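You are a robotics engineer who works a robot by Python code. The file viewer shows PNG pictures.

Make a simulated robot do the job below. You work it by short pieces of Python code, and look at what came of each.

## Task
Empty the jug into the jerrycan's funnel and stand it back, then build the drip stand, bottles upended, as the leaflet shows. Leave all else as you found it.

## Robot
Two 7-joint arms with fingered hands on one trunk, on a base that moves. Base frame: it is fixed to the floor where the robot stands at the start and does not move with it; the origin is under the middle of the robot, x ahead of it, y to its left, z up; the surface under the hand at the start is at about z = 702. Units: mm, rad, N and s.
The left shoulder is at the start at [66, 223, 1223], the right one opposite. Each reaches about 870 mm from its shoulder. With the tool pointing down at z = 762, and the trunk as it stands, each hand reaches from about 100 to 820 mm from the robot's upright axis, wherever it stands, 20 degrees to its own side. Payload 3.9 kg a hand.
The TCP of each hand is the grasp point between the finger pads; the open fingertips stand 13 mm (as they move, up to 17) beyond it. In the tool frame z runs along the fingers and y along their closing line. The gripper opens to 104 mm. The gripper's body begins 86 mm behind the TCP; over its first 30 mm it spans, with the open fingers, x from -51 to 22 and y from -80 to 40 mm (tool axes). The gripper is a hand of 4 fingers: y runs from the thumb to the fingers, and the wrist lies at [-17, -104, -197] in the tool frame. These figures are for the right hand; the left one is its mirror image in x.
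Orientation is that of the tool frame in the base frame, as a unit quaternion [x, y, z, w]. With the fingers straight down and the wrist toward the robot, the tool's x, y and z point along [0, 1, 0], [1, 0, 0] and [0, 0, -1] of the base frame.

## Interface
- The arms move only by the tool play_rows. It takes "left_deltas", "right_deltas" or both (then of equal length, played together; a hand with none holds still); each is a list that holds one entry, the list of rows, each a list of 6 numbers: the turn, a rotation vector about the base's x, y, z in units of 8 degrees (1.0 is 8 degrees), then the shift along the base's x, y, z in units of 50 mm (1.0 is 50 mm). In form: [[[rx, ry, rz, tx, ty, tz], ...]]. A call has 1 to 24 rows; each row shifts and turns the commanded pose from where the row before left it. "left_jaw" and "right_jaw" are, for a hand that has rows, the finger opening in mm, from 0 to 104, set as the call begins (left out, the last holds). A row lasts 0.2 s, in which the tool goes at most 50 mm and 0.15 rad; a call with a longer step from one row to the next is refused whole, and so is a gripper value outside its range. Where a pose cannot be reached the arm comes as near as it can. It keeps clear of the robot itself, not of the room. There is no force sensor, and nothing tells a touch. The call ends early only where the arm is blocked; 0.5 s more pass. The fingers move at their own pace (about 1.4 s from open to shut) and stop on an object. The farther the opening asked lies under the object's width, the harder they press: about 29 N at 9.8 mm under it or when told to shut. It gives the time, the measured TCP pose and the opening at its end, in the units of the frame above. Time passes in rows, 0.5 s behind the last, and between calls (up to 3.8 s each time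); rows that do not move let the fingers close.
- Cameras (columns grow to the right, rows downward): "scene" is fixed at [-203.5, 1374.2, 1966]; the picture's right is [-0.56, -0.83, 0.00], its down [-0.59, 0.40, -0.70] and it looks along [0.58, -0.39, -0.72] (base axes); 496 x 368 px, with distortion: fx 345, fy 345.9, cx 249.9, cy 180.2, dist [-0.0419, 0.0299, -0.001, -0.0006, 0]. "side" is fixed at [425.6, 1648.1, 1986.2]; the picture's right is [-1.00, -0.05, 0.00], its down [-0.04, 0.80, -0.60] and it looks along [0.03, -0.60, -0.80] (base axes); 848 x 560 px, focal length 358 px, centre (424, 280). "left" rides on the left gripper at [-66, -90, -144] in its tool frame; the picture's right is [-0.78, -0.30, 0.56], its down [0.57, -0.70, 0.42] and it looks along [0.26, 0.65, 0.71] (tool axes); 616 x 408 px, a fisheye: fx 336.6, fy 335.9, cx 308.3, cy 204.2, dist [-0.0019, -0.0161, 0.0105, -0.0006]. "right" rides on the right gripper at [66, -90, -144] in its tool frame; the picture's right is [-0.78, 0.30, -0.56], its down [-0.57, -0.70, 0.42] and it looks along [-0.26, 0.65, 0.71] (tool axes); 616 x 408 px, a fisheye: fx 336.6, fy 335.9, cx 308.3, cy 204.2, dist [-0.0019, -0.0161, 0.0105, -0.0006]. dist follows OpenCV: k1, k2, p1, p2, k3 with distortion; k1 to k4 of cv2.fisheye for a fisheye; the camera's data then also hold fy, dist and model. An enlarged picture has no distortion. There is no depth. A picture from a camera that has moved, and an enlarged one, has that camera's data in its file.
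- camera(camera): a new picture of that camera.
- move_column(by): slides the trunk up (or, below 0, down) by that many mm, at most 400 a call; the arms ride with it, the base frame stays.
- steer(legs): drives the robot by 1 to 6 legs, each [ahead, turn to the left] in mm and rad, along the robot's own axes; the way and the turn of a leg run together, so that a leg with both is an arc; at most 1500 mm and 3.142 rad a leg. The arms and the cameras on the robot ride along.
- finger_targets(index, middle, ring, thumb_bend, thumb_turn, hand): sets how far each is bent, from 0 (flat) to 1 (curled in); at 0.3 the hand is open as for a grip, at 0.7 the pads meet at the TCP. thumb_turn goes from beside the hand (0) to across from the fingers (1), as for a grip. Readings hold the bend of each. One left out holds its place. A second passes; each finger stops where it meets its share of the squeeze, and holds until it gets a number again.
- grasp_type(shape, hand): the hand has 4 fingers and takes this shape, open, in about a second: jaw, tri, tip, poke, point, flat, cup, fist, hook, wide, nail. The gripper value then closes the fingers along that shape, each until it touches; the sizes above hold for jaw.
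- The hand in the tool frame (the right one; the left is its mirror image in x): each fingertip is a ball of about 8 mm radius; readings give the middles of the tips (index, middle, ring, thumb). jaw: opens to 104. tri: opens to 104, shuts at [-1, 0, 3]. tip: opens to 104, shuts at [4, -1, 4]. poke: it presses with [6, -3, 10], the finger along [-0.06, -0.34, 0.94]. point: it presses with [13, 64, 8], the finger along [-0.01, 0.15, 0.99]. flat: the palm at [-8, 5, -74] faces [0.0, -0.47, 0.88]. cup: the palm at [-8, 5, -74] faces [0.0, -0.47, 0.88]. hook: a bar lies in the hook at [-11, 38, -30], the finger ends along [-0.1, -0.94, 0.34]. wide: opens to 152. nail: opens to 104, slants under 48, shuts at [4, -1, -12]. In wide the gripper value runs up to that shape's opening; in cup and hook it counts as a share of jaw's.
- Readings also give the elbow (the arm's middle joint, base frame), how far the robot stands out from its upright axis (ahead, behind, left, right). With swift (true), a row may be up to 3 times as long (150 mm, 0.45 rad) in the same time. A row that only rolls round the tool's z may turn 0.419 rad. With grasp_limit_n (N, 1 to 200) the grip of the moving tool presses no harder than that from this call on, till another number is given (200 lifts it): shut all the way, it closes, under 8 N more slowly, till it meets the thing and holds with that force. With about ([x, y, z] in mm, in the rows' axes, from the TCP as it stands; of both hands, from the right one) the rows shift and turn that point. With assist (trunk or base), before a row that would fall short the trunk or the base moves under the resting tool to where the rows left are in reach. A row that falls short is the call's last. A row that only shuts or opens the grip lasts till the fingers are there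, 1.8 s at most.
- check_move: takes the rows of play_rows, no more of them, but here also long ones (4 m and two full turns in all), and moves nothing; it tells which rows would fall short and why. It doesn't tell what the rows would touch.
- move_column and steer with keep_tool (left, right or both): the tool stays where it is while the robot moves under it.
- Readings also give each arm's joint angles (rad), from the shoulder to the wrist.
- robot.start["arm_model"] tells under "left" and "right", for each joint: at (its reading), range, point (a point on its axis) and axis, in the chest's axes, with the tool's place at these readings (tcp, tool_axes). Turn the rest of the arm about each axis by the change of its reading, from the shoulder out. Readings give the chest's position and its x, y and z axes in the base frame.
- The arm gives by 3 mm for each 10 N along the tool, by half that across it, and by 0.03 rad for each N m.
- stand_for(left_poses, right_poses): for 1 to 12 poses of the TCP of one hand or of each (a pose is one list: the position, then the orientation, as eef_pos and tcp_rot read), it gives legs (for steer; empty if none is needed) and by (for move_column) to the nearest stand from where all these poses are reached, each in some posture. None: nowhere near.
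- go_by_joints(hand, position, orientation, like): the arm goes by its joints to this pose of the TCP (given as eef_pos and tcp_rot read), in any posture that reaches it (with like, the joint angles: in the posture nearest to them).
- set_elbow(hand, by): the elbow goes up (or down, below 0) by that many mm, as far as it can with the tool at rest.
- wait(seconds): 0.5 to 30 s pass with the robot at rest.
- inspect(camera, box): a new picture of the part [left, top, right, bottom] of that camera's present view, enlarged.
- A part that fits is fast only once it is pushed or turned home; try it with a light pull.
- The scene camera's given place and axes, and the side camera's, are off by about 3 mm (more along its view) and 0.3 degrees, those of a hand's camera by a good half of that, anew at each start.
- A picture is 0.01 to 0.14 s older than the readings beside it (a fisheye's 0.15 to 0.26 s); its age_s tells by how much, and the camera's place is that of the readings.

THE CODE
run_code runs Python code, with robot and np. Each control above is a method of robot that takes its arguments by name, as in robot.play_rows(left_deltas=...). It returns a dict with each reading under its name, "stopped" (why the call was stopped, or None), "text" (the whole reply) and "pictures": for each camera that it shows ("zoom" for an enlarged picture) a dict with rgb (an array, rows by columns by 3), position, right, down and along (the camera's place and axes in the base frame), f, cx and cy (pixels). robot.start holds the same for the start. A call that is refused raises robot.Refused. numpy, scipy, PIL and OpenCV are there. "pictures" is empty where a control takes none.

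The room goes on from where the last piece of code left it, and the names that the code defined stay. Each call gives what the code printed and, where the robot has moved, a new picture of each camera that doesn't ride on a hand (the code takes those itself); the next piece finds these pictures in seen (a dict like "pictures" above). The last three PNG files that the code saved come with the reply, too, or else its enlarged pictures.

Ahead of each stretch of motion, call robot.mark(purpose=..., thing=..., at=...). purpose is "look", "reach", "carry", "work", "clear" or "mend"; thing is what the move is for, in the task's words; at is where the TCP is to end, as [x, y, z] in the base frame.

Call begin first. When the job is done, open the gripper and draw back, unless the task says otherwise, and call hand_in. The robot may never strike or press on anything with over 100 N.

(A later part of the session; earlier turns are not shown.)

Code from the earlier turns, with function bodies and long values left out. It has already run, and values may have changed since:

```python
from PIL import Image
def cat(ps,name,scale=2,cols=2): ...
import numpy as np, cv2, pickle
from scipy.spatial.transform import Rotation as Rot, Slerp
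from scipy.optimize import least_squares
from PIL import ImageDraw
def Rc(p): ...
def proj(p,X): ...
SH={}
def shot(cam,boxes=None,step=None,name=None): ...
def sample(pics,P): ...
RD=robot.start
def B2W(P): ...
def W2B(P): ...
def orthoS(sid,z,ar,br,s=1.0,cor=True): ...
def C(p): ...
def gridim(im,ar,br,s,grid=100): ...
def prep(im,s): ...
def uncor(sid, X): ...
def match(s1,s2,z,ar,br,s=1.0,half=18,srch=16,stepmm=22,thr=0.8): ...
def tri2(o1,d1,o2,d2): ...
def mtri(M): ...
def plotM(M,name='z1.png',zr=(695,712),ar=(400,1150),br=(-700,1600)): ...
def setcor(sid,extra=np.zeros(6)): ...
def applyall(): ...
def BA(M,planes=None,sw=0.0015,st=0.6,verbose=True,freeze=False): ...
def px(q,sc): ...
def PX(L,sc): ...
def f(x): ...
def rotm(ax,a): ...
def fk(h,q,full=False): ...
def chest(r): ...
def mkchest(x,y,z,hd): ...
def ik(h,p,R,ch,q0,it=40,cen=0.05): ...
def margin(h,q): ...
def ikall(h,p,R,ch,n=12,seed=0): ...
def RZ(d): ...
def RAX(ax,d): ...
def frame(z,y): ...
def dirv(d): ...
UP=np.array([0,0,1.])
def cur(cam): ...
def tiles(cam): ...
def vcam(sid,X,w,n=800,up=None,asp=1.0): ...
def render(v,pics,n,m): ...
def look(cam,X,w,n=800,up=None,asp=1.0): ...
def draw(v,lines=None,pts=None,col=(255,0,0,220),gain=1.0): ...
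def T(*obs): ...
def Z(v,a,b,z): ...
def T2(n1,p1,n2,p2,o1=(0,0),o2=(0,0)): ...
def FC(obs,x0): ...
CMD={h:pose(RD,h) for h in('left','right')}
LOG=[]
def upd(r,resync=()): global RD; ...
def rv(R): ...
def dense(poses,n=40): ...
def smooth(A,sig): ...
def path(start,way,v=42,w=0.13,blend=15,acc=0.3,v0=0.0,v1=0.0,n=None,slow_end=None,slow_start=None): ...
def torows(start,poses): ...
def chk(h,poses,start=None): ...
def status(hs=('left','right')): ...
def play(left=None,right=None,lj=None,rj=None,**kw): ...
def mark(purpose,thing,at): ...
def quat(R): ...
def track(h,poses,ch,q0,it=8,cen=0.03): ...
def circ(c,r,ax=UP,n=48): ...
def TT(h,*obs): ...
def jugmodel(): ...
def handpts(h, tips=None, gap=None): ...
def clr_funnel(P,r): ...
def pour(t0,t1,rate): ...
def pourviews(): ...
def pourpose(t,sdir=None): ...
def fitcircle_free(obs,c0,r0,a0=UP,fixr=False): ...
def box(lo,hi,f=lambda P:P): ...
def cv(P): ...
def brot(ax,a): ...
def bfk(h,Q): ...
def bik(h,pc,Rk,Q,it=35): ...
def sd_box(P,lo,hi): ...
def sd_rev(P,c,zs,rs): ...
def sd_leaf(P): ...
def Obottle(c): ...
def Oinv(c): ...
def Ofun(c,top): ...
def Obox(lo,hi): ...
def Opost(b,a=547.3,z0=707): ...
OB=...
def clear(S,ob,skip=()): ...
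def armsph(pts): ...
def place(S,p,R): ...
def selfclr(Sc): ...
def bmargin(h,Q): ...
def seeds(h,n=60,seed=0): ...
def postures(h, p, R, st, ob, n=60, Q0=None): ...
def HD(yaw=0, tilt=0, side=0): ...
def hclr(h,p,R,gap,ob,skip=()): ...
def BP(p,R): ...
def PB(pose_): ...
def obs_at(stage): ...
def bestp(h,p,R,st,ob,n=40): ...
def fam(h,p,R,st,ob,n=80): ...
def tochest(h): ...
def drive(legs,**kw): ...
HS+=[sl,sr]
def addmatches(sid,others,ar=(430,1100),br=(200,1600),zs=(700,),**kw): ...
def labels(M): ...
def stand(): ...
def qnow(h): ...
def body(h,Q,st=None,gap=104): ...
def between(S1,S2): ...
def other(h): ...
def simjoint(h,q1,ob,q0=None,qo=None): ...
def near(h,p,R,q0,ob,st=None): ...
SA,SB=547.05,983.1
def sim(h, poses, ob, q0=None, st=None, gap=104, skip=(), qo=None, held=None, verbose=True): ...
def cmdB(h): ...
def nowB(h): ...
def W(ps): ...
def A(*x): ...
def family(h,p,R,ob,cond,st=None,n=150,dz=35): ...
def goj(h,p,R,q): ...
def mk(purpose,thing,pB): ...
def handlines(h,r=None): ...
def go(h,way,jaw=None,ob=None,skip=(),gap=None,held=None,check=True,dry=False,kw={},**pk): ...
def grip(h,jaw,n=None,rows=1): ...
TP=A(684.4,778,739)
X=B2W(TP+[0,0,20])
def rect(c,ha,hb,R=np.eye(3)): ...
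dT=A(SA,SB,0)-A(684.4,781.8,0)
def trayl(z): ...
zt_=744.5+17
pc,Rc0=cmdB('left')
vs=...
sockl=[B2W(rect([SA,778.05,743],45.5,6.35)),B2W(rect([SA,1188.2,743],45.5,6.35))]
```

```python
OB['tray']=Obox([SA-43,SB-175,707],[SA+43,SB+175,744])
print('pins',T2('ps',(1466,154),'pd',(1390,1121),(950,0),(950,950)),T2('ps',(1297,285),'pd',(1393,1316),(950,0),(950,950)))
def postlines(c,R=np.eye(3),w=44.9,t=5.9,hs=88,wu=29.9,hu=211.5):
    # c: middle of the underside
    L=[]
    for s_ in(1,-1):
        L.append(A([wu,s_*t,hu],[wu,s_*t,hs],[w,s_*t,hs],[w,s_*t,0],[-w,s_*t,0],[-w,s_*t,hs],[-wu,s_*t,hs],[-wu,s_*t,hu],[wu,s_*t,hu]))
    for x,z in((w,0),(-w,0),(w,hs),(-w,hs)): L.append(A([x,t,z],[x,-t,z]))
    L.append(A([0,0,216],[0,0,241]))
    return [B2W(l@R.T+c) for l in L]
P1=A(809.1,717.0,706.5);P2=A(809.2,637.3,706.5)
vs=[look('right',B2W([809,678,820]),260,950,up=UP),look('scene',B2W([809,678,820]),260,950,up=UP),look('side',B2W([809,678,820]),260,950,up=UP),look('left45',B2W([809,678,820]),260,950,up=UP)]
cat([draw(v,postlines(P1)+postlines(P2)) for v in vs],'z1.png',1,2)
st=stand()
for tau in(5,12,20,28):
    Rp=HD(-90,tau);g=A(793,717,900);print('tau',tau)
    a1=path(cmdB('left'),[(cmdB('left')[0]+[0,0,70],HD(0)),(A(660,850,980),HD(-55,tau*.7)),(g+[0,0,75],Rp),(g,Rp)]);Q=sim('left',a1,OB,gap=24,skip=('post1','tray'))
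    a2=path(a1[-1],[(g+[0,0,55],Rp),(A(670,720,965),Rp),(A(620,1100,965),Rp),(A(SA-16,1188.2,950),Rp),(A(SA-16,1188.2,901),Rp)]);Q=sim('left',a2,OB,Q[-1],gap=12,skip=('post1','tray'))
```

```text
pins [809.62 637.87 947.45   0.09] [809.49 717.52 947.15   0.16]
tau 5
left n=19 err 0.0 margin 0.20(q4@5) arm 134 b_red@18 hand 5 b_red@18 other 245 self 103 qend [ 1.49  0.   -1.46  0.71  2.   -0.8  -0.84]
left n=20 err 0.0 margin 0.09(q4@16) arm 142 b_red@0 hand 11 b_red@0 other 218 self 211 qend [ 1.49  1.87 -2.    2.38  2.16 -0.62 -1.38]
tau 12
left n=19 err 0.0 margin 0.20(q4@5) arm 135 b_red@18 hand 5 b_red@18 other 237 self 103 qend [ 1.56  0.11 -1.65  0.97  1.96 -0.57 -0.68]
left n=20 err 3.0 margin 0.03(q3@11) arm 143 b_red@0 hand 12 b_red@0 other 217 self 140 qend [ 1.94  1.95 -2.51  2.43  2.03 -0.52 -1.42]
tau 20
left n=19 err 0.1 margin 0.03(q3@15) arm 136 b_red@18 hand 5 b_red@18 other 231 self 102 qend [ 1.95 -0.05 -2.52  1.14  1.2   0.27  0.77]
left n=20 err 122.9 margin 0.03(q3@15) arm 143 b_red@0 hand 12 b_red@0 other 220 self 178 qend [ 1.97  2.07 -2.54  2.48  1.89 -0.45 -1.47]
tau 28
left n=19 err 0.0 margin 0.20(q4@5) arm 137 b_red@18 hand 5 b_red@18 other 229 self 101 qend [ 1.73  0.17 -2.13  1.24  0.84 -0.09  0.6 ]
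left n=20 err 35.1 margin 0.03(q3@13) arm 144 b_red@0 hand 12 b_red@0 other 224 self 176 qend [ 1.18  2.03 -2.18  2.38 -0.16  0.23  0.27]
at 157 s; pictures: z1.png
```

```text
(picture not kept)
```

```python
from scipy.ndimage import map_coordinates
def segpts(a,b,step=1.5,trim=1.5):
    a=np.array(a,float);b=np.array(b,float);L=np.linalg.norm(b-a);d=(b-a)/L;t=np.arange(trim,L-trim+1e-6,step);return a+t[:,None]*d,np.tile(d,(len(t),1))
def poly(pts,**k):
    o=[segpts(a,b,**k) for a,b in zip(pts[:-1],pts[1:])];return np.concatenate([x[0] for x in o]),np.concatenate([x[1] for x in o])
def ring(c,r,n=60,ax=UP):
    P=circ(c,r,ax,n)[:-1];D=np.cross(ax,P-np.array(c));return P,D/np.linalg.norm(D,axis=1,keepdims=True)
def join(*es): return np.concatenate([e[0] for e in es]),np.concatenate([e[1] for e in es])
class Obj:
    def __init__(s,edges,boxes=(),p=(0,0,0),R=np.eye(3),sig=(3,3,3,.03,.03,.03),sil=None):
        s.E,s.D=edges;s.boxes=[(np.array(l,float),np.array(h,float)) for l,h in boxes];s.p=np.array(p,float);s.R=R;s.sig=np.array(sig,float);s.sil=sil
    def edges(s,o,p=None,R=None):
        if s.sil is None: return s.E,s.D
        # outline of a turned body: rows of (z, r, dr/dz)
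        oc=s.R.T@(o-s.p);z,r,k=s.sil.T;rho=np.hypot(oc[0],oc[1]);ph=np.arctan2(oc[1],oc[0]);c=(r+k*(oc[2]-z))/rho;ok=np.abs(c)<0.9;E=[s.E];D=[s.D]
        for sg in(1,-1):
            a=ph+sg*np.arccos(c[ok]);E.append(np.c_[r[ok]*np.cos(a),r[ok]*np.sin(a),z[ok]]);d=np.c_[k[ok]*np.cos(a),k[ok]*np.sin(a),np.ones(ok.sum())];D.append(d/np.linalg.norm(d,axis=1,keepdims=True))
        return np.concatenate(E),np.concatenate(D)
def hitbox(P,o,ob):
    Pl=(P-ob.p)@ob.R;ol=ob.R.T@(o-ob.p);d=ol-Pl;d=np.where(np.abs(d)<1e-9,1e-9,d);hit=np.zeros(len(P),bool)
    for lo,hi in ob.boxes:
        t1=(lo+.25-Pl)/d;t2=(hi-.25-Pl)/d;tn=np.minimum(t1,t2).max(1);tf=np.maximum(t1,t2).min(1);hit|=(tf>np.maximum(tn,0))&(tn<1)
    return hit
def robotsph():
    out=[]
    for h in('left','right'):
        S,_=body(h,qnow(h));p,R=nowB(h);H=place(handpts(h,RD[h+'_fingertips']),p,R);H[:,3]+=2;out+=[S[0,:18],H]
    return np.concatenate(out)
def hitsph(P,o,S):
    S=S[np.linalg.norm(S[:,:3]-o,axis=1)>S[:,3]+3];d=o-P;L=np.linalg.norm(d,axis=1);d=d/L[:,None];w=S[None,:,:3]-P[:,None];t=np.clip((w*d[:,None]).sum(2),0,L[:,None])
    return (np.linalg.norm(w-t[...,None]*d[:,None],axis=2)<S[None,:,3]).any(1)
def efit(objs,views,ranges=(2.5,1.5,0.8,0.6),camsig=None,occl=(),robot_=True,minc=6,verbose=True,name=None,cols=3,sc=1):
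    S=robotsph() if robot_ else None;nv=len(views);no=len(objs)
    ims=[cv2.GaussianBlur(v['rgb'].astype(np.float32),(0,0),1.0) for v in views];cams=[C(v) for v in views]
    cs=[np.array([.5,.5,.5,.0018,.0018,.0018]) if v['cam'] in('left','right') else np.array([.1,.1,.1,.0002,.0002,.0002]) for v in views] if camsig is None else [camsig]*nv
    sids=[v['sid'] for v in views];us=sorted(set(sids),key=sids.index);ci=[us.index(x) for x in sids]
    sg=np.concatenate([o.sig for o in objs]+[cs[sids.index(u)] for u in us]);x=np.zeros(len(sg));p0=[(o.p.copy(),o.R.copy()) for o in objs]
    def setp(x):
        y=x*sg
        for i,o in enumerate(objs): o.p=p0[i][0]+y[6*i:6*i+3];o.R=Rot.from_rotvec(y[6*i+3:6*i+6]).as_matrix()@p0[i][1]
    def pj(k,P,x):
        y=(x*sg)[6*no+6*ci[k]:6*no+6*ci[k]+6];o=W2B(cams[k]['position']);return proj(cams[k],B2W((P-o-y[:3])@Rot.from_rotvec(y[3:]).as_matrix()+o))
    for rg in ranges:
        setp(x);obs=[]
        for k,v in enumerate(views):
            o=W2B(cams[k]['position']);H,Wd=v['rgb'].shape[:2]
            for i,ob in enumerate(objs):
                E,D=ob.edges(o);P=E@ob.R.T+ob.p;Dw=D@ob.R.T;vis=np.ones(len(P),bool)
                for b in list(objs)+list(occl): vis&=~hitbox(P,o,b)
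                if S is not None: vis&=~hitsph(P,o,S)
                uv=pj(k,P,x);tg=pj(k,P+Dw*.5,x)-uv;mpp=np.linalg.norm(P-o,axis=1)/v['f'];vis&=np.linalg.norm(tg,axis=1)*mpp>0.06
                m=rg/mpp.mean()+4;vis&=(uv[:,0]>m)&(uv[:,0]<Wd-m)&(uv[:,1]>m)&(uv[:,1]<H-m)
                if not vis.any(): continue
                E,uv,tg,mpp=E[vis],uv[vis],tg[vis],mpp[vis];tg/=np.linalg.norm(tg,axis=1,keepdims=True);nr=np.c_[-tg[:,1],tg[:,0]]
                h=max(2.5,rg/mpp.mean());ts=np.arange(-h-1.5,h+1.51,0.5);G=uv[:,None,None]+ts[None,:,None,None]*nr[:,None,None]+np.array([-3,-1.5,0,1.5,3])[None,None,:,None]*tg[:,None,None]
                I=np.stack([map_coordinates(ims[k][...,c],[G[...,1],G[...,0]],order=1).mean(2) for c in range(3)],-1)
                g=np.linalg.norm(I[:,4:]-I[:,:-4],axis=2);tt=ts[2:-2];pk=np.zeros_like(g,bool);pk[:,1:-1]=(g[:,1:-1]>=g[:,:-2])&(g[:,1:-1]>g[:,2:])
                j=(g*pk*np.exp(-(tt/h)**2*1.0)).argmax(1);r_=np.arange(len(j));ok=pk[r_,j]&(g[r_,j]>minc)&(I.sum(2).min(1)>1);j=np.clip(j,1,len(tt)-2)
                den=g[r_,j-1]-2*g[r_,j]+g[r_,j+1];off=tt[j]+0.25*(g[r_,j-1]-g[r_,j+1])/np.where(np.abs(den)<1e-6,-1e-6,den)
                obs.append((k,i,E[ok],(uv+off[:,None]*nr)[ok],nr[ok],mpp[ok]))
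        sc_=max(0.12,rg/5)
        def res(x): return [((pj(k,E@objs[i].R.T+objs[i].p,x)-uv)*nr).sum(1)*mpp for k,i,E,uv,nr,mpp in obs if len(E)]
        def f(x):
            setp(x);r=np.concatenate(res(x))/sc_;return np.r_[np.sign(r)*np.sqrt(np.log1p(r*r))*0.45,x]
        s=least_squares(f,x,max_nfev=12);x=s.x
    setp(x);cov=np.sqrt(np.diag(np.linalg.inv(s.jac.T@s.jac)))*sg;rr=res(x)
    if verbose:
        print(' '.join(f'[v{k} o{i} n{len(r)} {np.median(np.abs(r)):.2f}]' for (k,i,*_),r in zip([o for o in obs if len(o[2])],rr)))
        for i,o in enumerate(objs):
            if o.sig.max()>0.05: print(' obj',i,'p',o.p,'rot',np.degrees(rv(o.R)),'+-',cov[6*i:6*i+3],np.degrees(cov[6*i+3:6*i+6]))
    if name:
        out=[]
        for k,v in enumerate(views):
            im=Image.fromarray(v['rgb']);d=ImageDraw.Draw(im)
            for (kk,i,E,uv,nr,mpp),r in zip([o for o in obs if len(o[2])],rr):
                if kk==k:
                    for q,e in zip(pj(k,E@objs[i].R.T+objs[i].p,x),r): d.rectangle([q[0]-.5,q[1]-.5,q[0]+.5,q[1]+.5],fill=(0,255,0) if abs(e)<.3 else (255,0,0))
            out.append(np.array(im))
        cat(out,name,sc,cols)
    return objs
def mkpost(p,R=np.eye(3),w=44.9,t=5.9,hs=87.5,wu=29.9,hu=210.7,sig=(4,4,4,.03,.03,.03)):
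    es=[poly(A([w,s_*t,hs],[w,s_*t,0],[-w,s_*t,0],[-w,s_*t,hs])) for s_ in(1,-1)]
    for s_ in(1,-1):
        for u in(1,-1): es+=[segpts([u*wu,s_*t,hs],[u*wu,s_*t,hu],3),segpts([u*wu,s_*t,hs],[u*w,s_*t,hs])]
        es+=[segpts([s_*w,t,0],[s_*w,-t,0],1),segpts([s_*w,t,hs],[s_*w,-t,hs],1)]
    return Obj(join(*es),[([-w,-t,0],[w,t,hs]),([-wu,-t,0],[wu,t,hu+3])],p,R,sig)
def mksock(b,wi=45.5,ti=6.35,wo=49,to=9.85,sig=(1e-3,)*3+(1e-6,)*3,z=743):
    e=join(poly(rect([0,0,0],wi,ti)),poly(rect([0,0,0],wo,to)),*[segpts([u*wo,v*to,0],[u*wo,v*to,-35]) for u in(1,-1) for v in(1,-1)])
    return Obj(e,[([-wo,ti,-35],[wo,to,0]),([-wo,-to,-35],[wo,-ti,0]),([wi,-to,-35],[wo,to,0]),([-wo,-to,-35],[-wi,to,0])],[SA,b,z],np.eye(3),sig)
UPA=B2W([1,0,0])
for b,ss in((778.05,['S0','D0','right44','left45']),(1188.2,['S0','D0','left45'])):
    vv=[look(s_,B2W([SA,b,735]),130,650,up=UPA) for s_ in ss]
    for wi,ti in((45.5,6.35),(45.3,6.2),(45.7,6.5)):
        so=mksock(b,wi,ti,sig=(2,2,2,.002,.002,.005));efit([so],vv,robot_=False,name='z1.png' if b<800 else 'z2.png',cols=2)
```

```text
[v0 o0 n338 0.17] [v1 o0 n339 0.18] [v2 o0 n345 0.21] [v3 o0 n329 0.18]
 obj 0 p [547.38 779.06 744.84] rot [-0.16  0.02  0.03] +- [0.21 0.29 0.4 ] [0.1  0.07 0.05]
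[v0 o0 n336 0.22] [v1 o0 n338 0.16] [v2 o0 n311 0.10] [v3 o0 n304 0.09]
 obj 0 p [547.45 779.04 744.28] rot [-0.1  -0.05  0.1 ] +- [0.21 0.29 0.41] [0.1  0.07 0.05]
[v0 o0 n337 0.09] [v1 o0 n341 0.09] [v2 o0 n344 0.12] [v3 o0 n329 0.10]
 obj 0 p [547.4  778.98 744.77] rot [-0.14 -0.04  0.12] +- [0.21 0.29 0.39] [0.09 0.07 0.05]
[v0 o0 n350 0.12] [v1 o0 n347 0.24]
 obj 0 p [ 546.99 1188.32  743.69] rot [-0.06  0.02  0.12] +- [0.21 0.23 0.6 ] [0.1  0.1  0.04]
[v0 o0 n350 0.25] [v1 o0 n348 0.15]
 obj 0 p [ 547.07 1188.54  743.89] rot [0.01 0.03 0.07] +- [0.21 0.23 0.64] [0.1  0.1  0.04]
[v0 o0 n349 0.10] [v1 o0 n348 0.16]
 obj 0 p [ 547.11 1188.05  742.74] rot [-0.04 -0.01  0.14] +- [0.21 0.23 0.59] [0.1  0.09 0.04]
at 157 s; pictures: z1.png, z2.png
```

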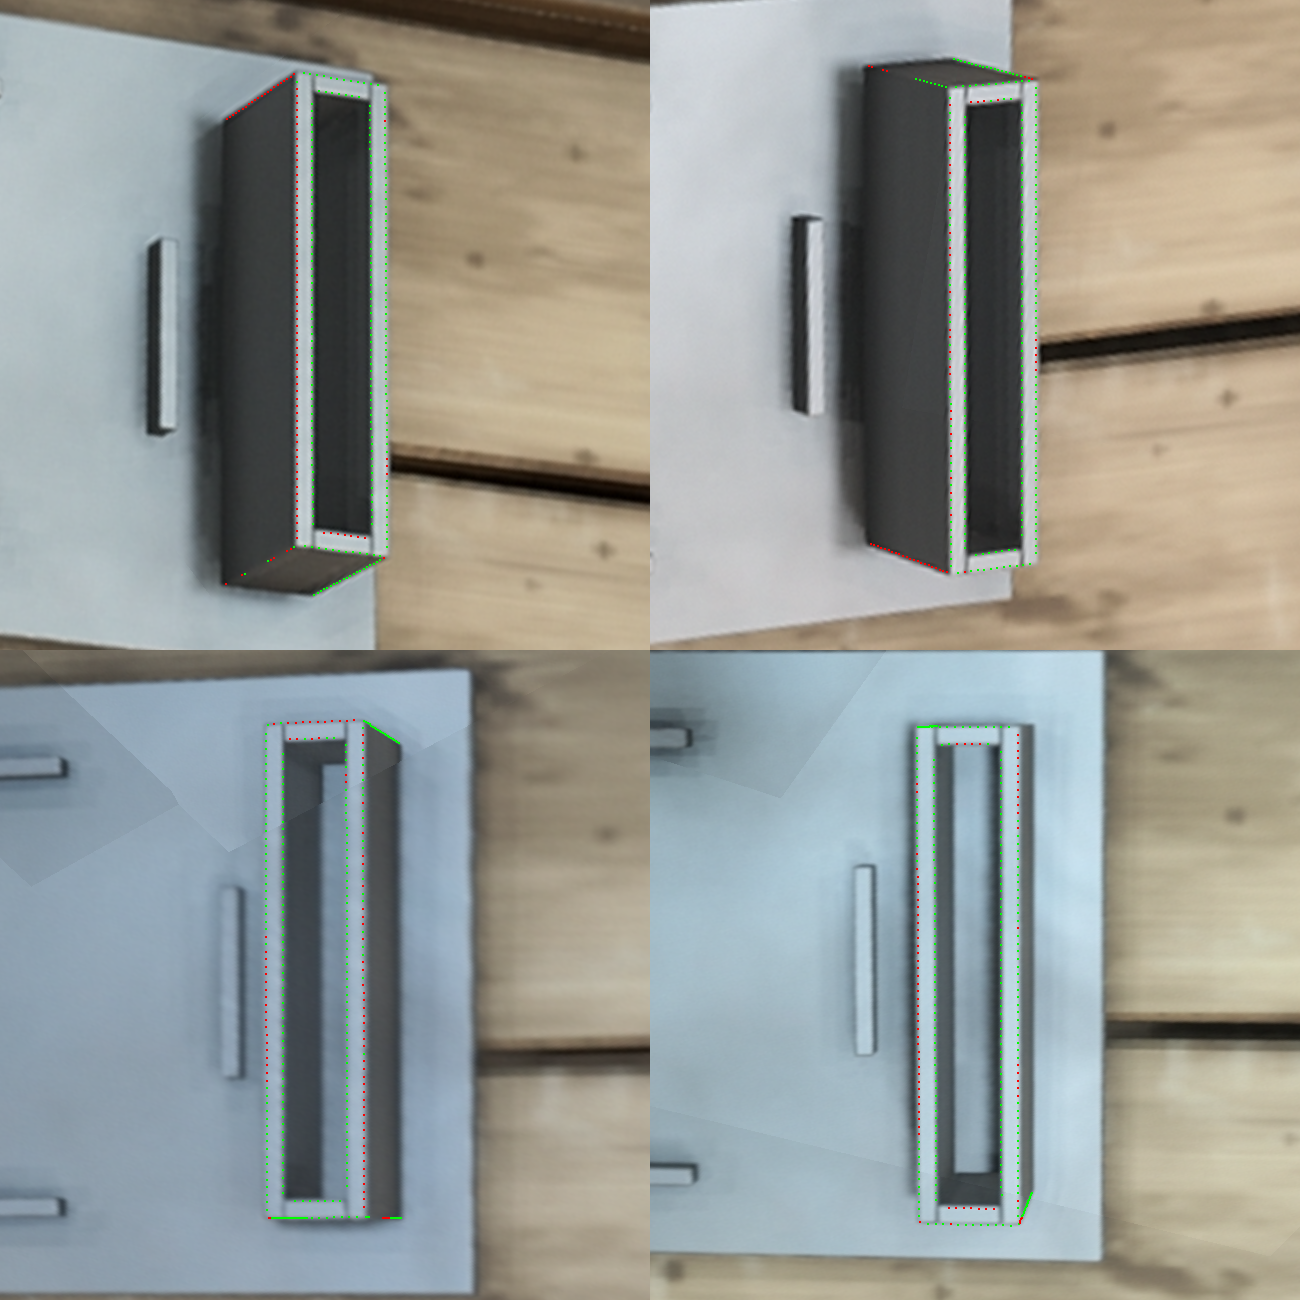

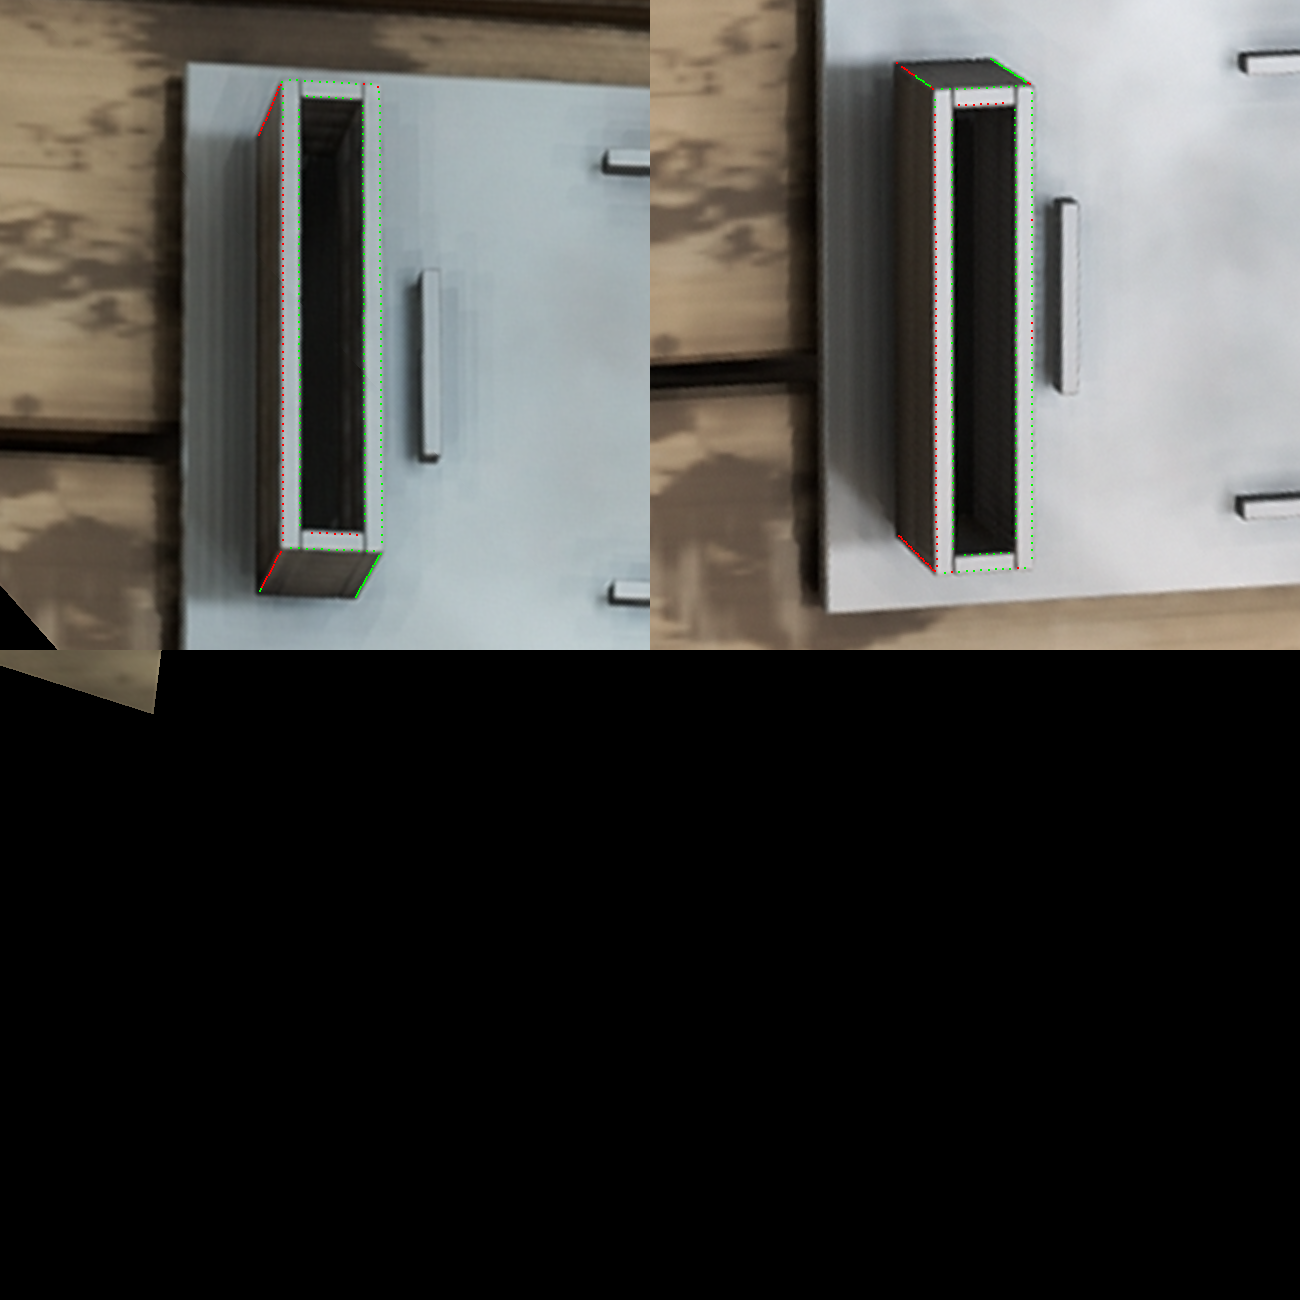

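```python
import io,contextlib
def mksock(b,wi=45.5,ti=6.45,wo=49.15,to=10.1,sig=(1e-3,)*3+(1e-6,)*3,z=743.6,a=None):
    e=join(poly(rect([0,0,0],wi,ti)),poly(rect([0,0,0],wo,to)))
    return Obj(e,[([-wo,ti,-35],[wo,to,0]),([-wo,-to,-35],[wo,-ti,0]),([wi,-to,-35],[wo,to,0]),([-wo,-to,-35],[-wi,to,0])],[a or (547.4 if b<900 else 547.1),b,z],RZ(0.05),sig)
vv=[look(s_,B2W([SA,778.5,735]),130,650,up=UPA) for s_ in['S0','D0','right44','left45']]
for dims in((45.5,6.45,49.15,10.1),(45.4,6.35,49.05,10.0),(45.3,6.35,49.2,10.15)):
    so=mksock(778.7,*dims,sig=(2,2,2,.002,.002,.005));efit([so],vv,robot_=False)
vs=[look('right',B2W([809,638,800]),230,950,up=UP),look('scene',B2W([809,638,800]),230,950,up=UP),look('left45',B2W([809,638,800]),230,950,up=UP),look('side',B2W([809,638,800]),230,950,up=UP)]
cle=[Obj(ring([0,0,0],1),[([-30,-17,0],[30,17,27])],P2),Obj(ring([0,0,0],1),[([-30,-30,0],[30,30,215])],[802.7,765.8,707]),mkpost(P1)]
for w,t in((44.9,5.9),(45.0,6.05),(44.8,5.75)):
    ob=mkpost(P2+[0,0,.8],w=w,t=t,wu=w-15);efit([ob],vs,occl=cle,name='z1.png',cols=2)
```

```text
[v0 o0 n284 0.07] [v1 o0 n284 0.06] [v2 o0 n284 0.10] [v3 o0 n284 0.08]
 obj 0 p [547.44 778.67 743.93] rot [-0.04 -0.01  0.1 ] +- [0.22 0.3  0.44] [0.1  0.08 0.05]
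[v0 o0 n284 0.15] [v1 o0 n284 0.09] [v2 o0 n284 0.14] [v3 o0 n284 0.14]
 obj 0 p [547.42 778.99 744.57] rot [-0.16 -0.03  0.09] +- [0.22 0.31 0.46] [0.1  0.08 0.05]
[v0 o0 n284 0.06] [v1 o0 n284 0.11] [v2 o0 n284 0.13] [v3 o0 n283 0.08]
 obj 0 p [547.4  778.77 744.03] rot [-0.02 -0.04  0.11] +- [0.22 0.31 0.45] [0.1  0.08 0.05]
[v0 o0 n268 0.06] [v1 o0 n263 0.11] [v2 o0 n323 0.10] [v3 o0 n222 0.06]
 obj 0 p [809.15 638.65 707.36] rot [0.06 0.04 0.08] +- [0.26 0.37 0.46] [0.04 0.02 0.05]
[v0 o0 n286 0.06] [v1 o0 n262 0.09] [v2 o0 n325 0.11] [v3 o0 n225 0.05]
 obj 0 p [809.72 637.32 705.4 ] rot [0.02 0.03 0.09] +- [0.26 0.37 0.47] [0.04 0.02 0.05]
[v0 o0 n263 0.10] [v1 o0 n264 0.09] [v2 o0 n324 0.09] [v3 o0 n221 0.10]
 obj 0 p [808.61 639.78 708.96] rot [0.08 0.06 0.08] +- [0.26 0.37 0.48] [0.04 0.03 0.05]
at 157 s; pictures: z1.png
```

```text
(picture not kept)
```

```python
_mkpost=mkpost
def mkpost(p,R=np.eye(3),sig=(4,4,4,.03,.03,.03)): return _mkpost(p,R,w=44.95,t=5.97,hs=86,wu=29.95,hu=209.3,sig=sig)
P1=A(809.3,717.7,708.5);P2=A(809.4,638.0,708.5)
Rp=HD(-90,6);g=A(794,717.7,901)
mk('reach','first post',g)
c0=cmdB('left')[0]
up1=path(cmdB('left'),[(c0+[0,0,45],HD(0))],v1=0.7,v=36)
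play(left=W(up1))
go('left',[(c0+[15,-10,90],HD(-5)),(A(660,850,985),HD(-55,4)),(g+[-20,10,85],HD(-87,6)),(g+[0,0,52],Rp)],jaw=24,ob=OB,skip=('tray',),blend=20,v0=0.4,slow_end=(20,16));status(['left']);print(RD['left_fingertips'])
X=B2W(g+[0,10,70]);vs=[look('right',X,200,900,up=UP),look('side',X,200,900,up=UP),look('scene',X,200,900,up=UP),look('left',X-[0,0,40],180,900,up=UP)]
def sphl(S): return [B2W(circ(s[:3],s[3],[1,0,0],16)) for s in S]
HPn=place(handpts('left',RD['left_fingertips']),*nowB('left'))
cat([draw(v,handlines('left')) for v in vs],'z1.png',1,2)
```

```text
left n=16 err 0.0 margin 0.18(q4@2) arm 183 post1@15 hand 9 post1@15 other 239 self 105 qend [ 1.59  0.13 -1.48  0.9   2.   -0.79 -0.72]
left B [794.8  719.93 954.1 ] err [0.8  2.23 1.1 ] [-0.02  0.34  0.31] gap 21.7 q [ 1.56  0.13 -1.44  0.9   1.95 -0.82 -0.71] elb [ 546.6  1062.67 1226.  ]
t 161.9 chest [ 179.82  918.85 1227.2 ] base [-48.5, 938.9, 0.261]
[[-8.9, 19.6, 3.9], [10.5, 20.0, 4.3], [31.3, 20.5, 0.8], [0.1, -19.7, 2.6]]
at 162 s; pictures: scene, side, z1.png
```

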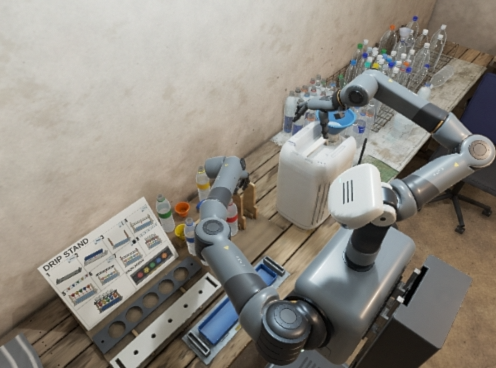

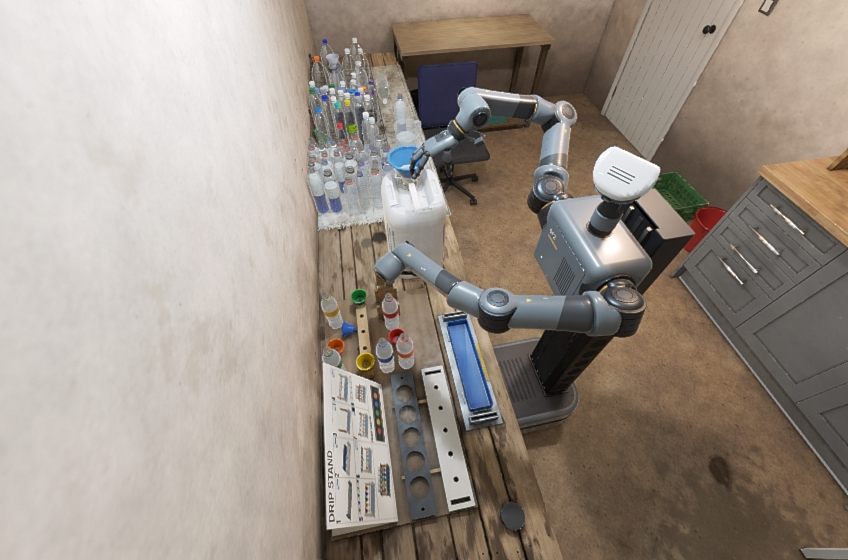

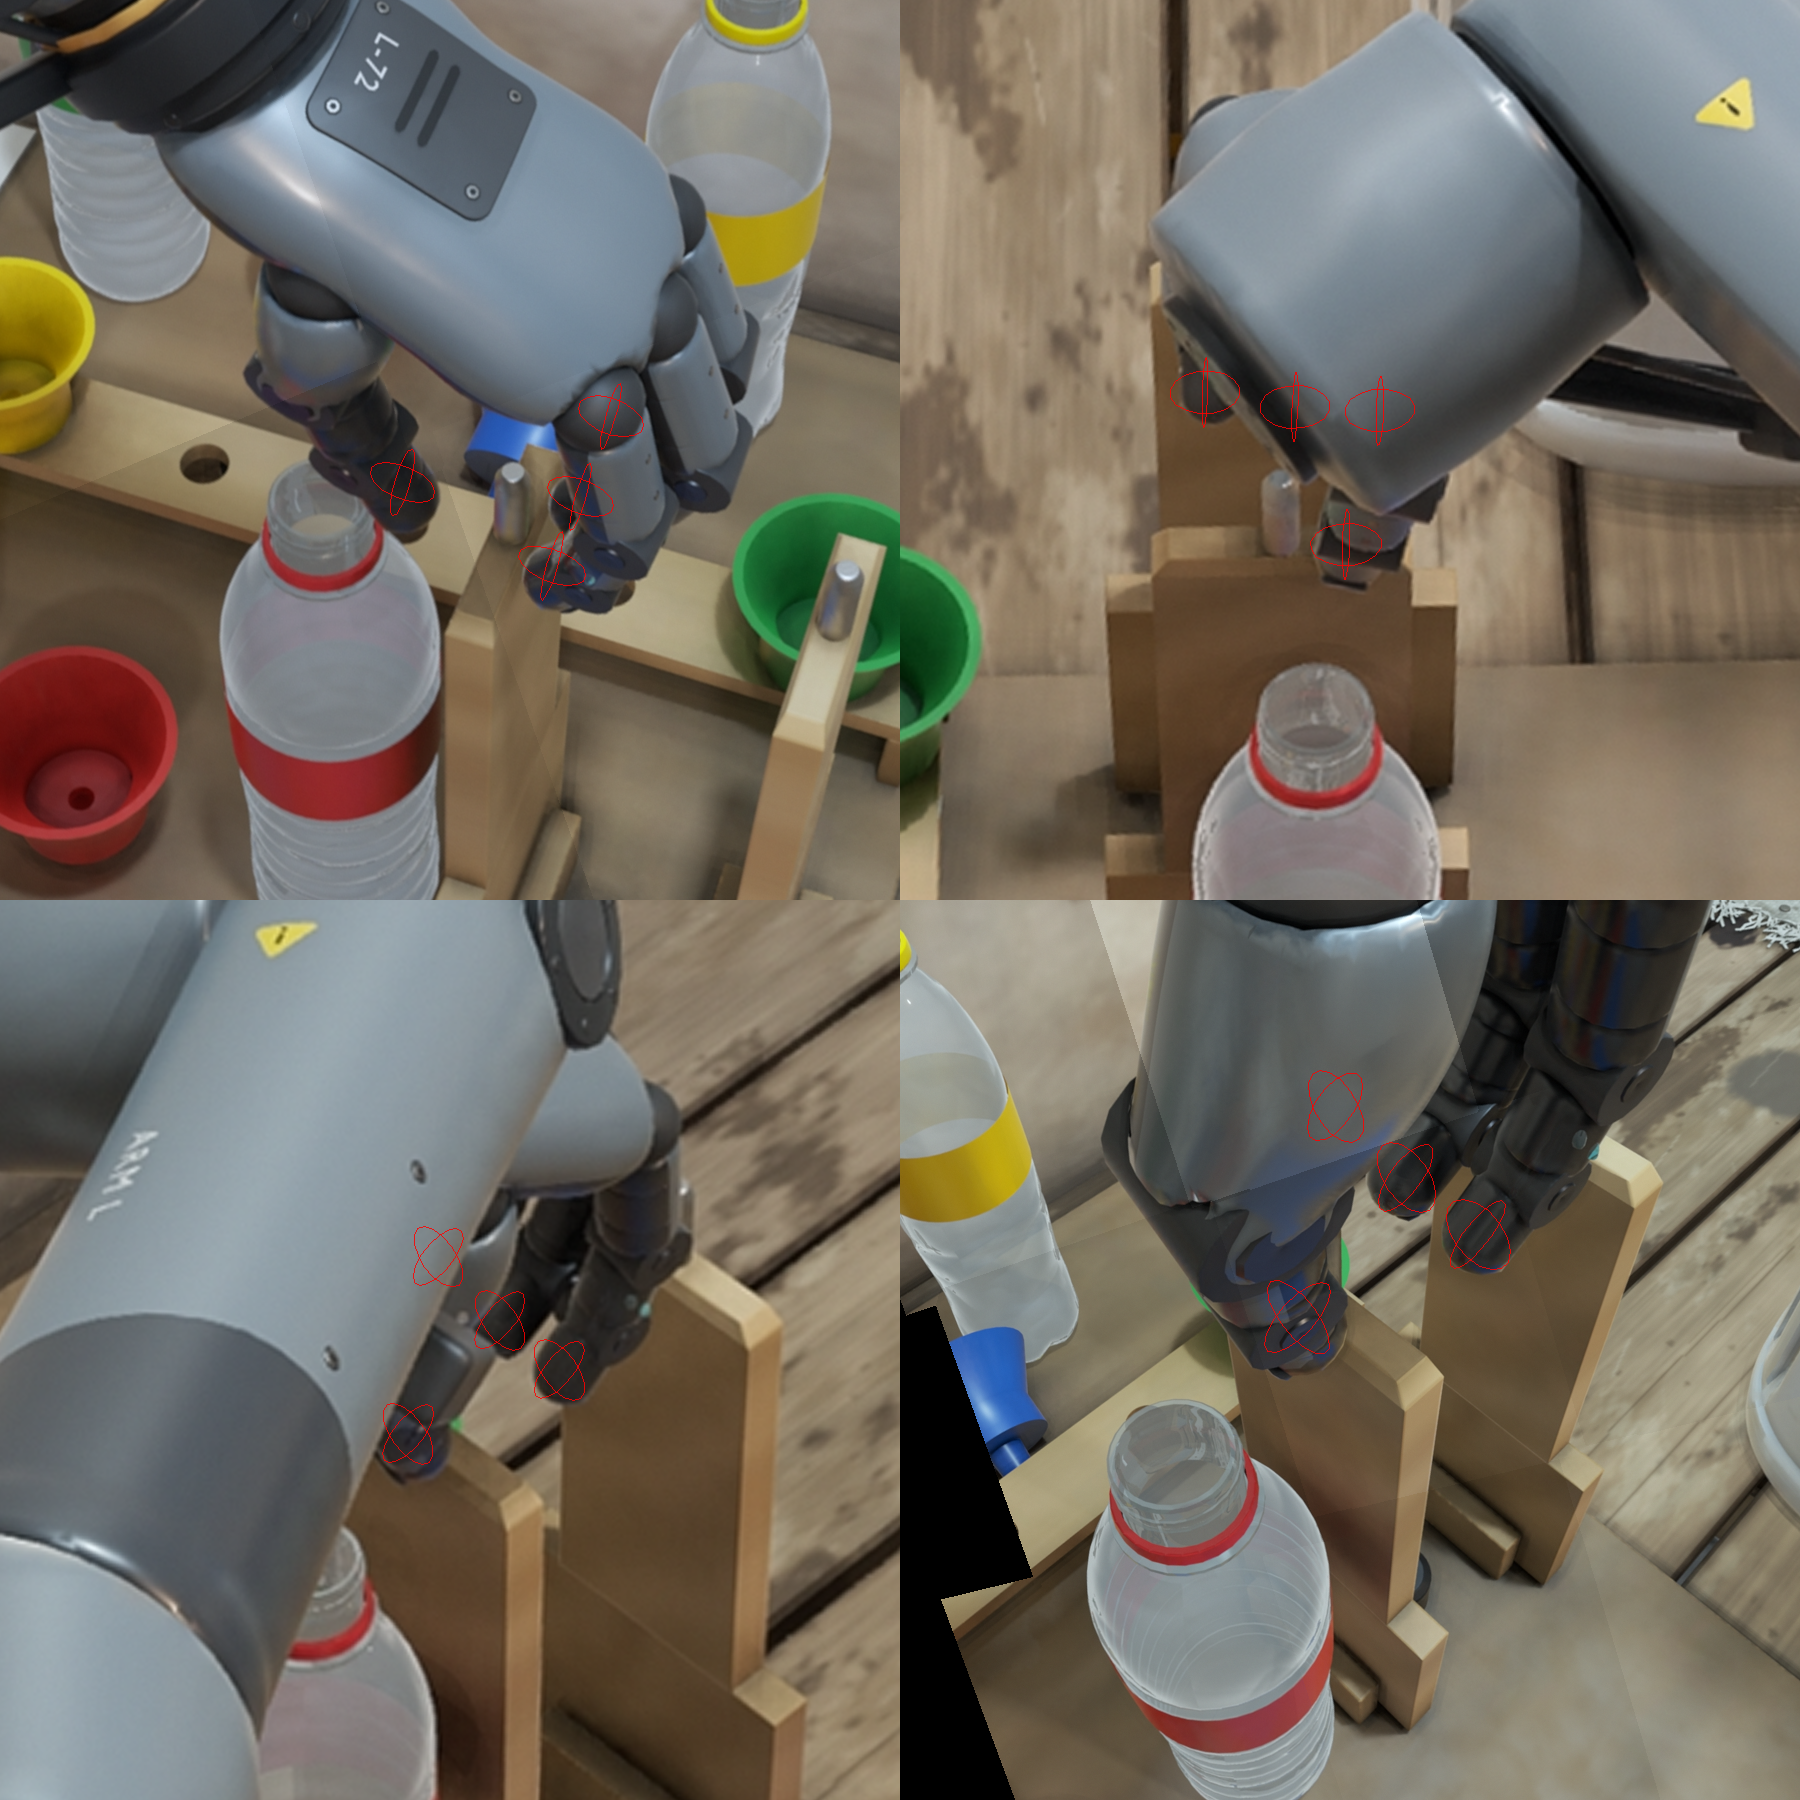

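```python
MNT={}
for h in('left','right'):
    ts=[];Rs_=[]
    for sid in HS:
        if SH[sid]['cam']==h and sid in('L0','R0'):
            p,R=SH[sid]['tcp'];f=SH[sid]['full'];MNT[h]=(R.T@(f['position']-p),R.T@Rc(f))
print(MNT)
def fresh(h):
    f=SH[cur(h)]['full'];R=Rc(f)@MNT[h][1].T;return PB((f['position']-R@MNT[h][0],R))
p,R=fresh('left');print(p,np.degrees(rv(R@cmdB('left')[1].T)))
print('thumb j2 cap',TT('left',(vs[0],342,470),(vs[3],1292-900,1338-900)))
print('index dip cap',TT('left',(vs[0],592,592),(vs[3],1562-900,1192-900)),'index pip cap',TT('left',(vs[0],612,556),(vs[3],1637-900,1083-900)))
print('bottle mouth',T((vs[1],1316-900,712),(vs[3],1176-900,1452-900)))
```

```text
{'left': (array([ -65.5 ,  -91.  , -142.94]), array([[-0.77,  0.57,  0.27],
       [-0.3 , -0.7 ,  0.65],
       [ 0.56,  0.42,  0.71]])), 'right': (array([  64.4 ,  -87.8 , -144.77]), array([[-0.78, -0.57, -0.26],
       [ 0.3 , -0.7 ,  0.65],
       [-0.56,  0.43,  0.71]]))}
[792.83 719.07 954.84] [-0.03  0.36  0.21]
thumb j2 cap [ -8.88 -29.95 -12.02   0.17]
index dip cap [-17.18  31.66  -6.19   0.3 ] index pip cap [-20.7   36.82 -32.12   0.62]
bottle mouth (array([802.79, 766.18, 925.39]), np.float64(0.6548896666757639))
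at 162 s; pictures: none, as the robot has not moved
```

```python
for h in('left','right'):
    L=[];Wv=[]
    for sid,s_ in SH.items():
        if s_['cam']==h and s_['tcp'] is not None:
            p,R=s_['tcp'];f=s_['full'];L.append(R.T@(f['position']-p));Wv.append(R.T@Rc(f))
    L=np.array(L);m=Rot.from_matrix(np.array(Wv)).mean();dv=np.degrees((Rot.from_matrix(np.array(Wv))*m.inv()).as_rotvec())
    print(h,np.median(L,0),L.std(0),dv.std(0));print(np.c_[L,dv]);MNT[h]=(np.median(L,0),m.as_matrix())
print([ (l['time'],l['right_eef_pos']) for l in LOG[-9:]])
```

```text
left [ -65.98  -91.05 -144.22] [0.9  0.99 0.81] [0.08 0.12 0.08]
[[ -65.5   -91.   -142.94    0.1     0.05    0.04]
 [ -67.58  -91.55 -145.83   -0.11   -0.08   -0.04]
 [ -66.62  -91.26 -143.29    0.05    0.24   -0.03]
 [ -66.23  -90.98 -143.94    0.01    0.11   -0.05]
 [ -65.71  -92.44 -145.41    0.07    0.22    0.14]
 [ -66.82  -91.33 -144.79   -0.07    0.07   -0.07]
 [ -66.49  -92.66 -144.88   -0.05    0.02   -0.01]
 [ -64.75  -91.03 -144.23   -0.1     0.03    0.02]
 [ -65.42  -91.46 -143.71   -0.07   -0.05    0.  ]
 [ -66.22  -90.76 -145.7     0.07    0.04   -0.06]
 [ -64.62  -89.65 -144.78   -0.07   -0.13    0.06]
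 [ -65.84  -89.03 -144.55   -0.04   -0.03    0.06]
 [ -66.79  -89.12 -143.98    0.16   -0.02   -0.07]
 [ -66.13  -91.82 -143.68   -0.06    0.03    0.15]
 [ -65.58  -91.48 -144.32    0.02   -0.2    -0.09]
 [ -64.75  -89.84 -144.22    0.07   -0.22   -0.08]
 [ -64.35  -91.07 -143.12   -0.06   -0.12   -0.1 ]
 [ -67.18  -90.32 -143.85    0.08    0.03    0.14]]
right [  64.72  -90.31 -143.85] [0.54 1.   0.52] [0.04 0.03 0.06]
[[  64.4   -87.8  -144.77    0.03    0.03   -0.02]
 [  65.12  -89.93 -143.98   -0.04   -0.03    0.08]
 [  65.02  -91.02 -144.13    0.     -0.      0.06]
 [  65.02  -91.02 -144.13    0.     -0.      0.05]
 [  65.02  -91.01 -144.23    0.01   -0.      0.06]
 [  65.61  -90.25 -143.68   -0.05   -0.05    0.01]
 [  65.84  -88.56 -143.42   -0.03   -0.01   -0.06]
 [  64.72  -88.69 -142.64   -0.05    0.      0.1 ]
 [  64.72  -88.68 -142.74   -0.06   -0.      0.1 ]
 [  64.49  -90.81 -143.85    0.01   -0.     -0.06]
 [  64.14  -90.27 -143.88    0.02   -0.     -0.06]
 [  64.19  -90.49 -143.71    0.02    0.     -0.06]
 [  63.98  -90.31 -143.92    0.1     0.07   -0.06]
 [  64.17  -90.4  -143.7     0.02   -0.     -0.06]
 [  64.19  -90.51 -143.61    0.02    0.01   -0.07]]
[(108.8, [456.5, 686.2, 1266.3]), (128.9, [456.0, 686.3, 1266.2]), (149.6, [456.1, 686.3, 1266.5]), (151.1, [456.3, 686.2, 1266.3]), (153.9, [456.1, 686.6, 1266.3]), (155.4, [456.2, 686.5, 1266.4]), (156.6, [456.0, 686.4, 1266.4]), (157.7, [456.1, 686.4, 1266.7]), (161.9, [456.2, 686.2, 1266.4])]
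at 162 s; pictures: none, as the robot has not moved
```

```python
g=A(791,714.8,912)
go('left',[(g+[0,0,22],Rp),(g,Rp)],jaw=19,v=8,blend=4);status(['left']);print(fresh('left')[0])
grip('left',0,200)
X=B2W(g+[0,10,10]);vs=[look('right',X,160,900,up=UP),look('left',X,160,900,up=UP),look('scene',X,160,900,up=UP),look('left',B2W(P1+[0,0,60]),200,900,up=UP)]
cat(vs,'z1.png',1,2)
```

```text
left B [791.63 713.4  910.5 ] err [ 0.63 -1.4  -1.5 ] [-0.    0.34  0.09] gap 19.3 q [ 1.49  0.05 -1.44  0.81  1.91 -0.79 -0.76] elb [ 541.98 1054.03 1198.9 ]
t 164.0 chest [ 179.84  918.95 1227.2 ] base [-48.5, 938.9, 0.261]
[789.55 714.07 910.52]
left gap 8.4 tips [[-7.1, 12.0, 4.2], [10.4, 10.4, 3.8], [30.6, 10.3, -0.7], [0.0, -14.3, 3.7]] bend [0.68, 0.68, 0.69, 0.66, 1.0]
at 165 s; pictures: scene, side, z1.png
```

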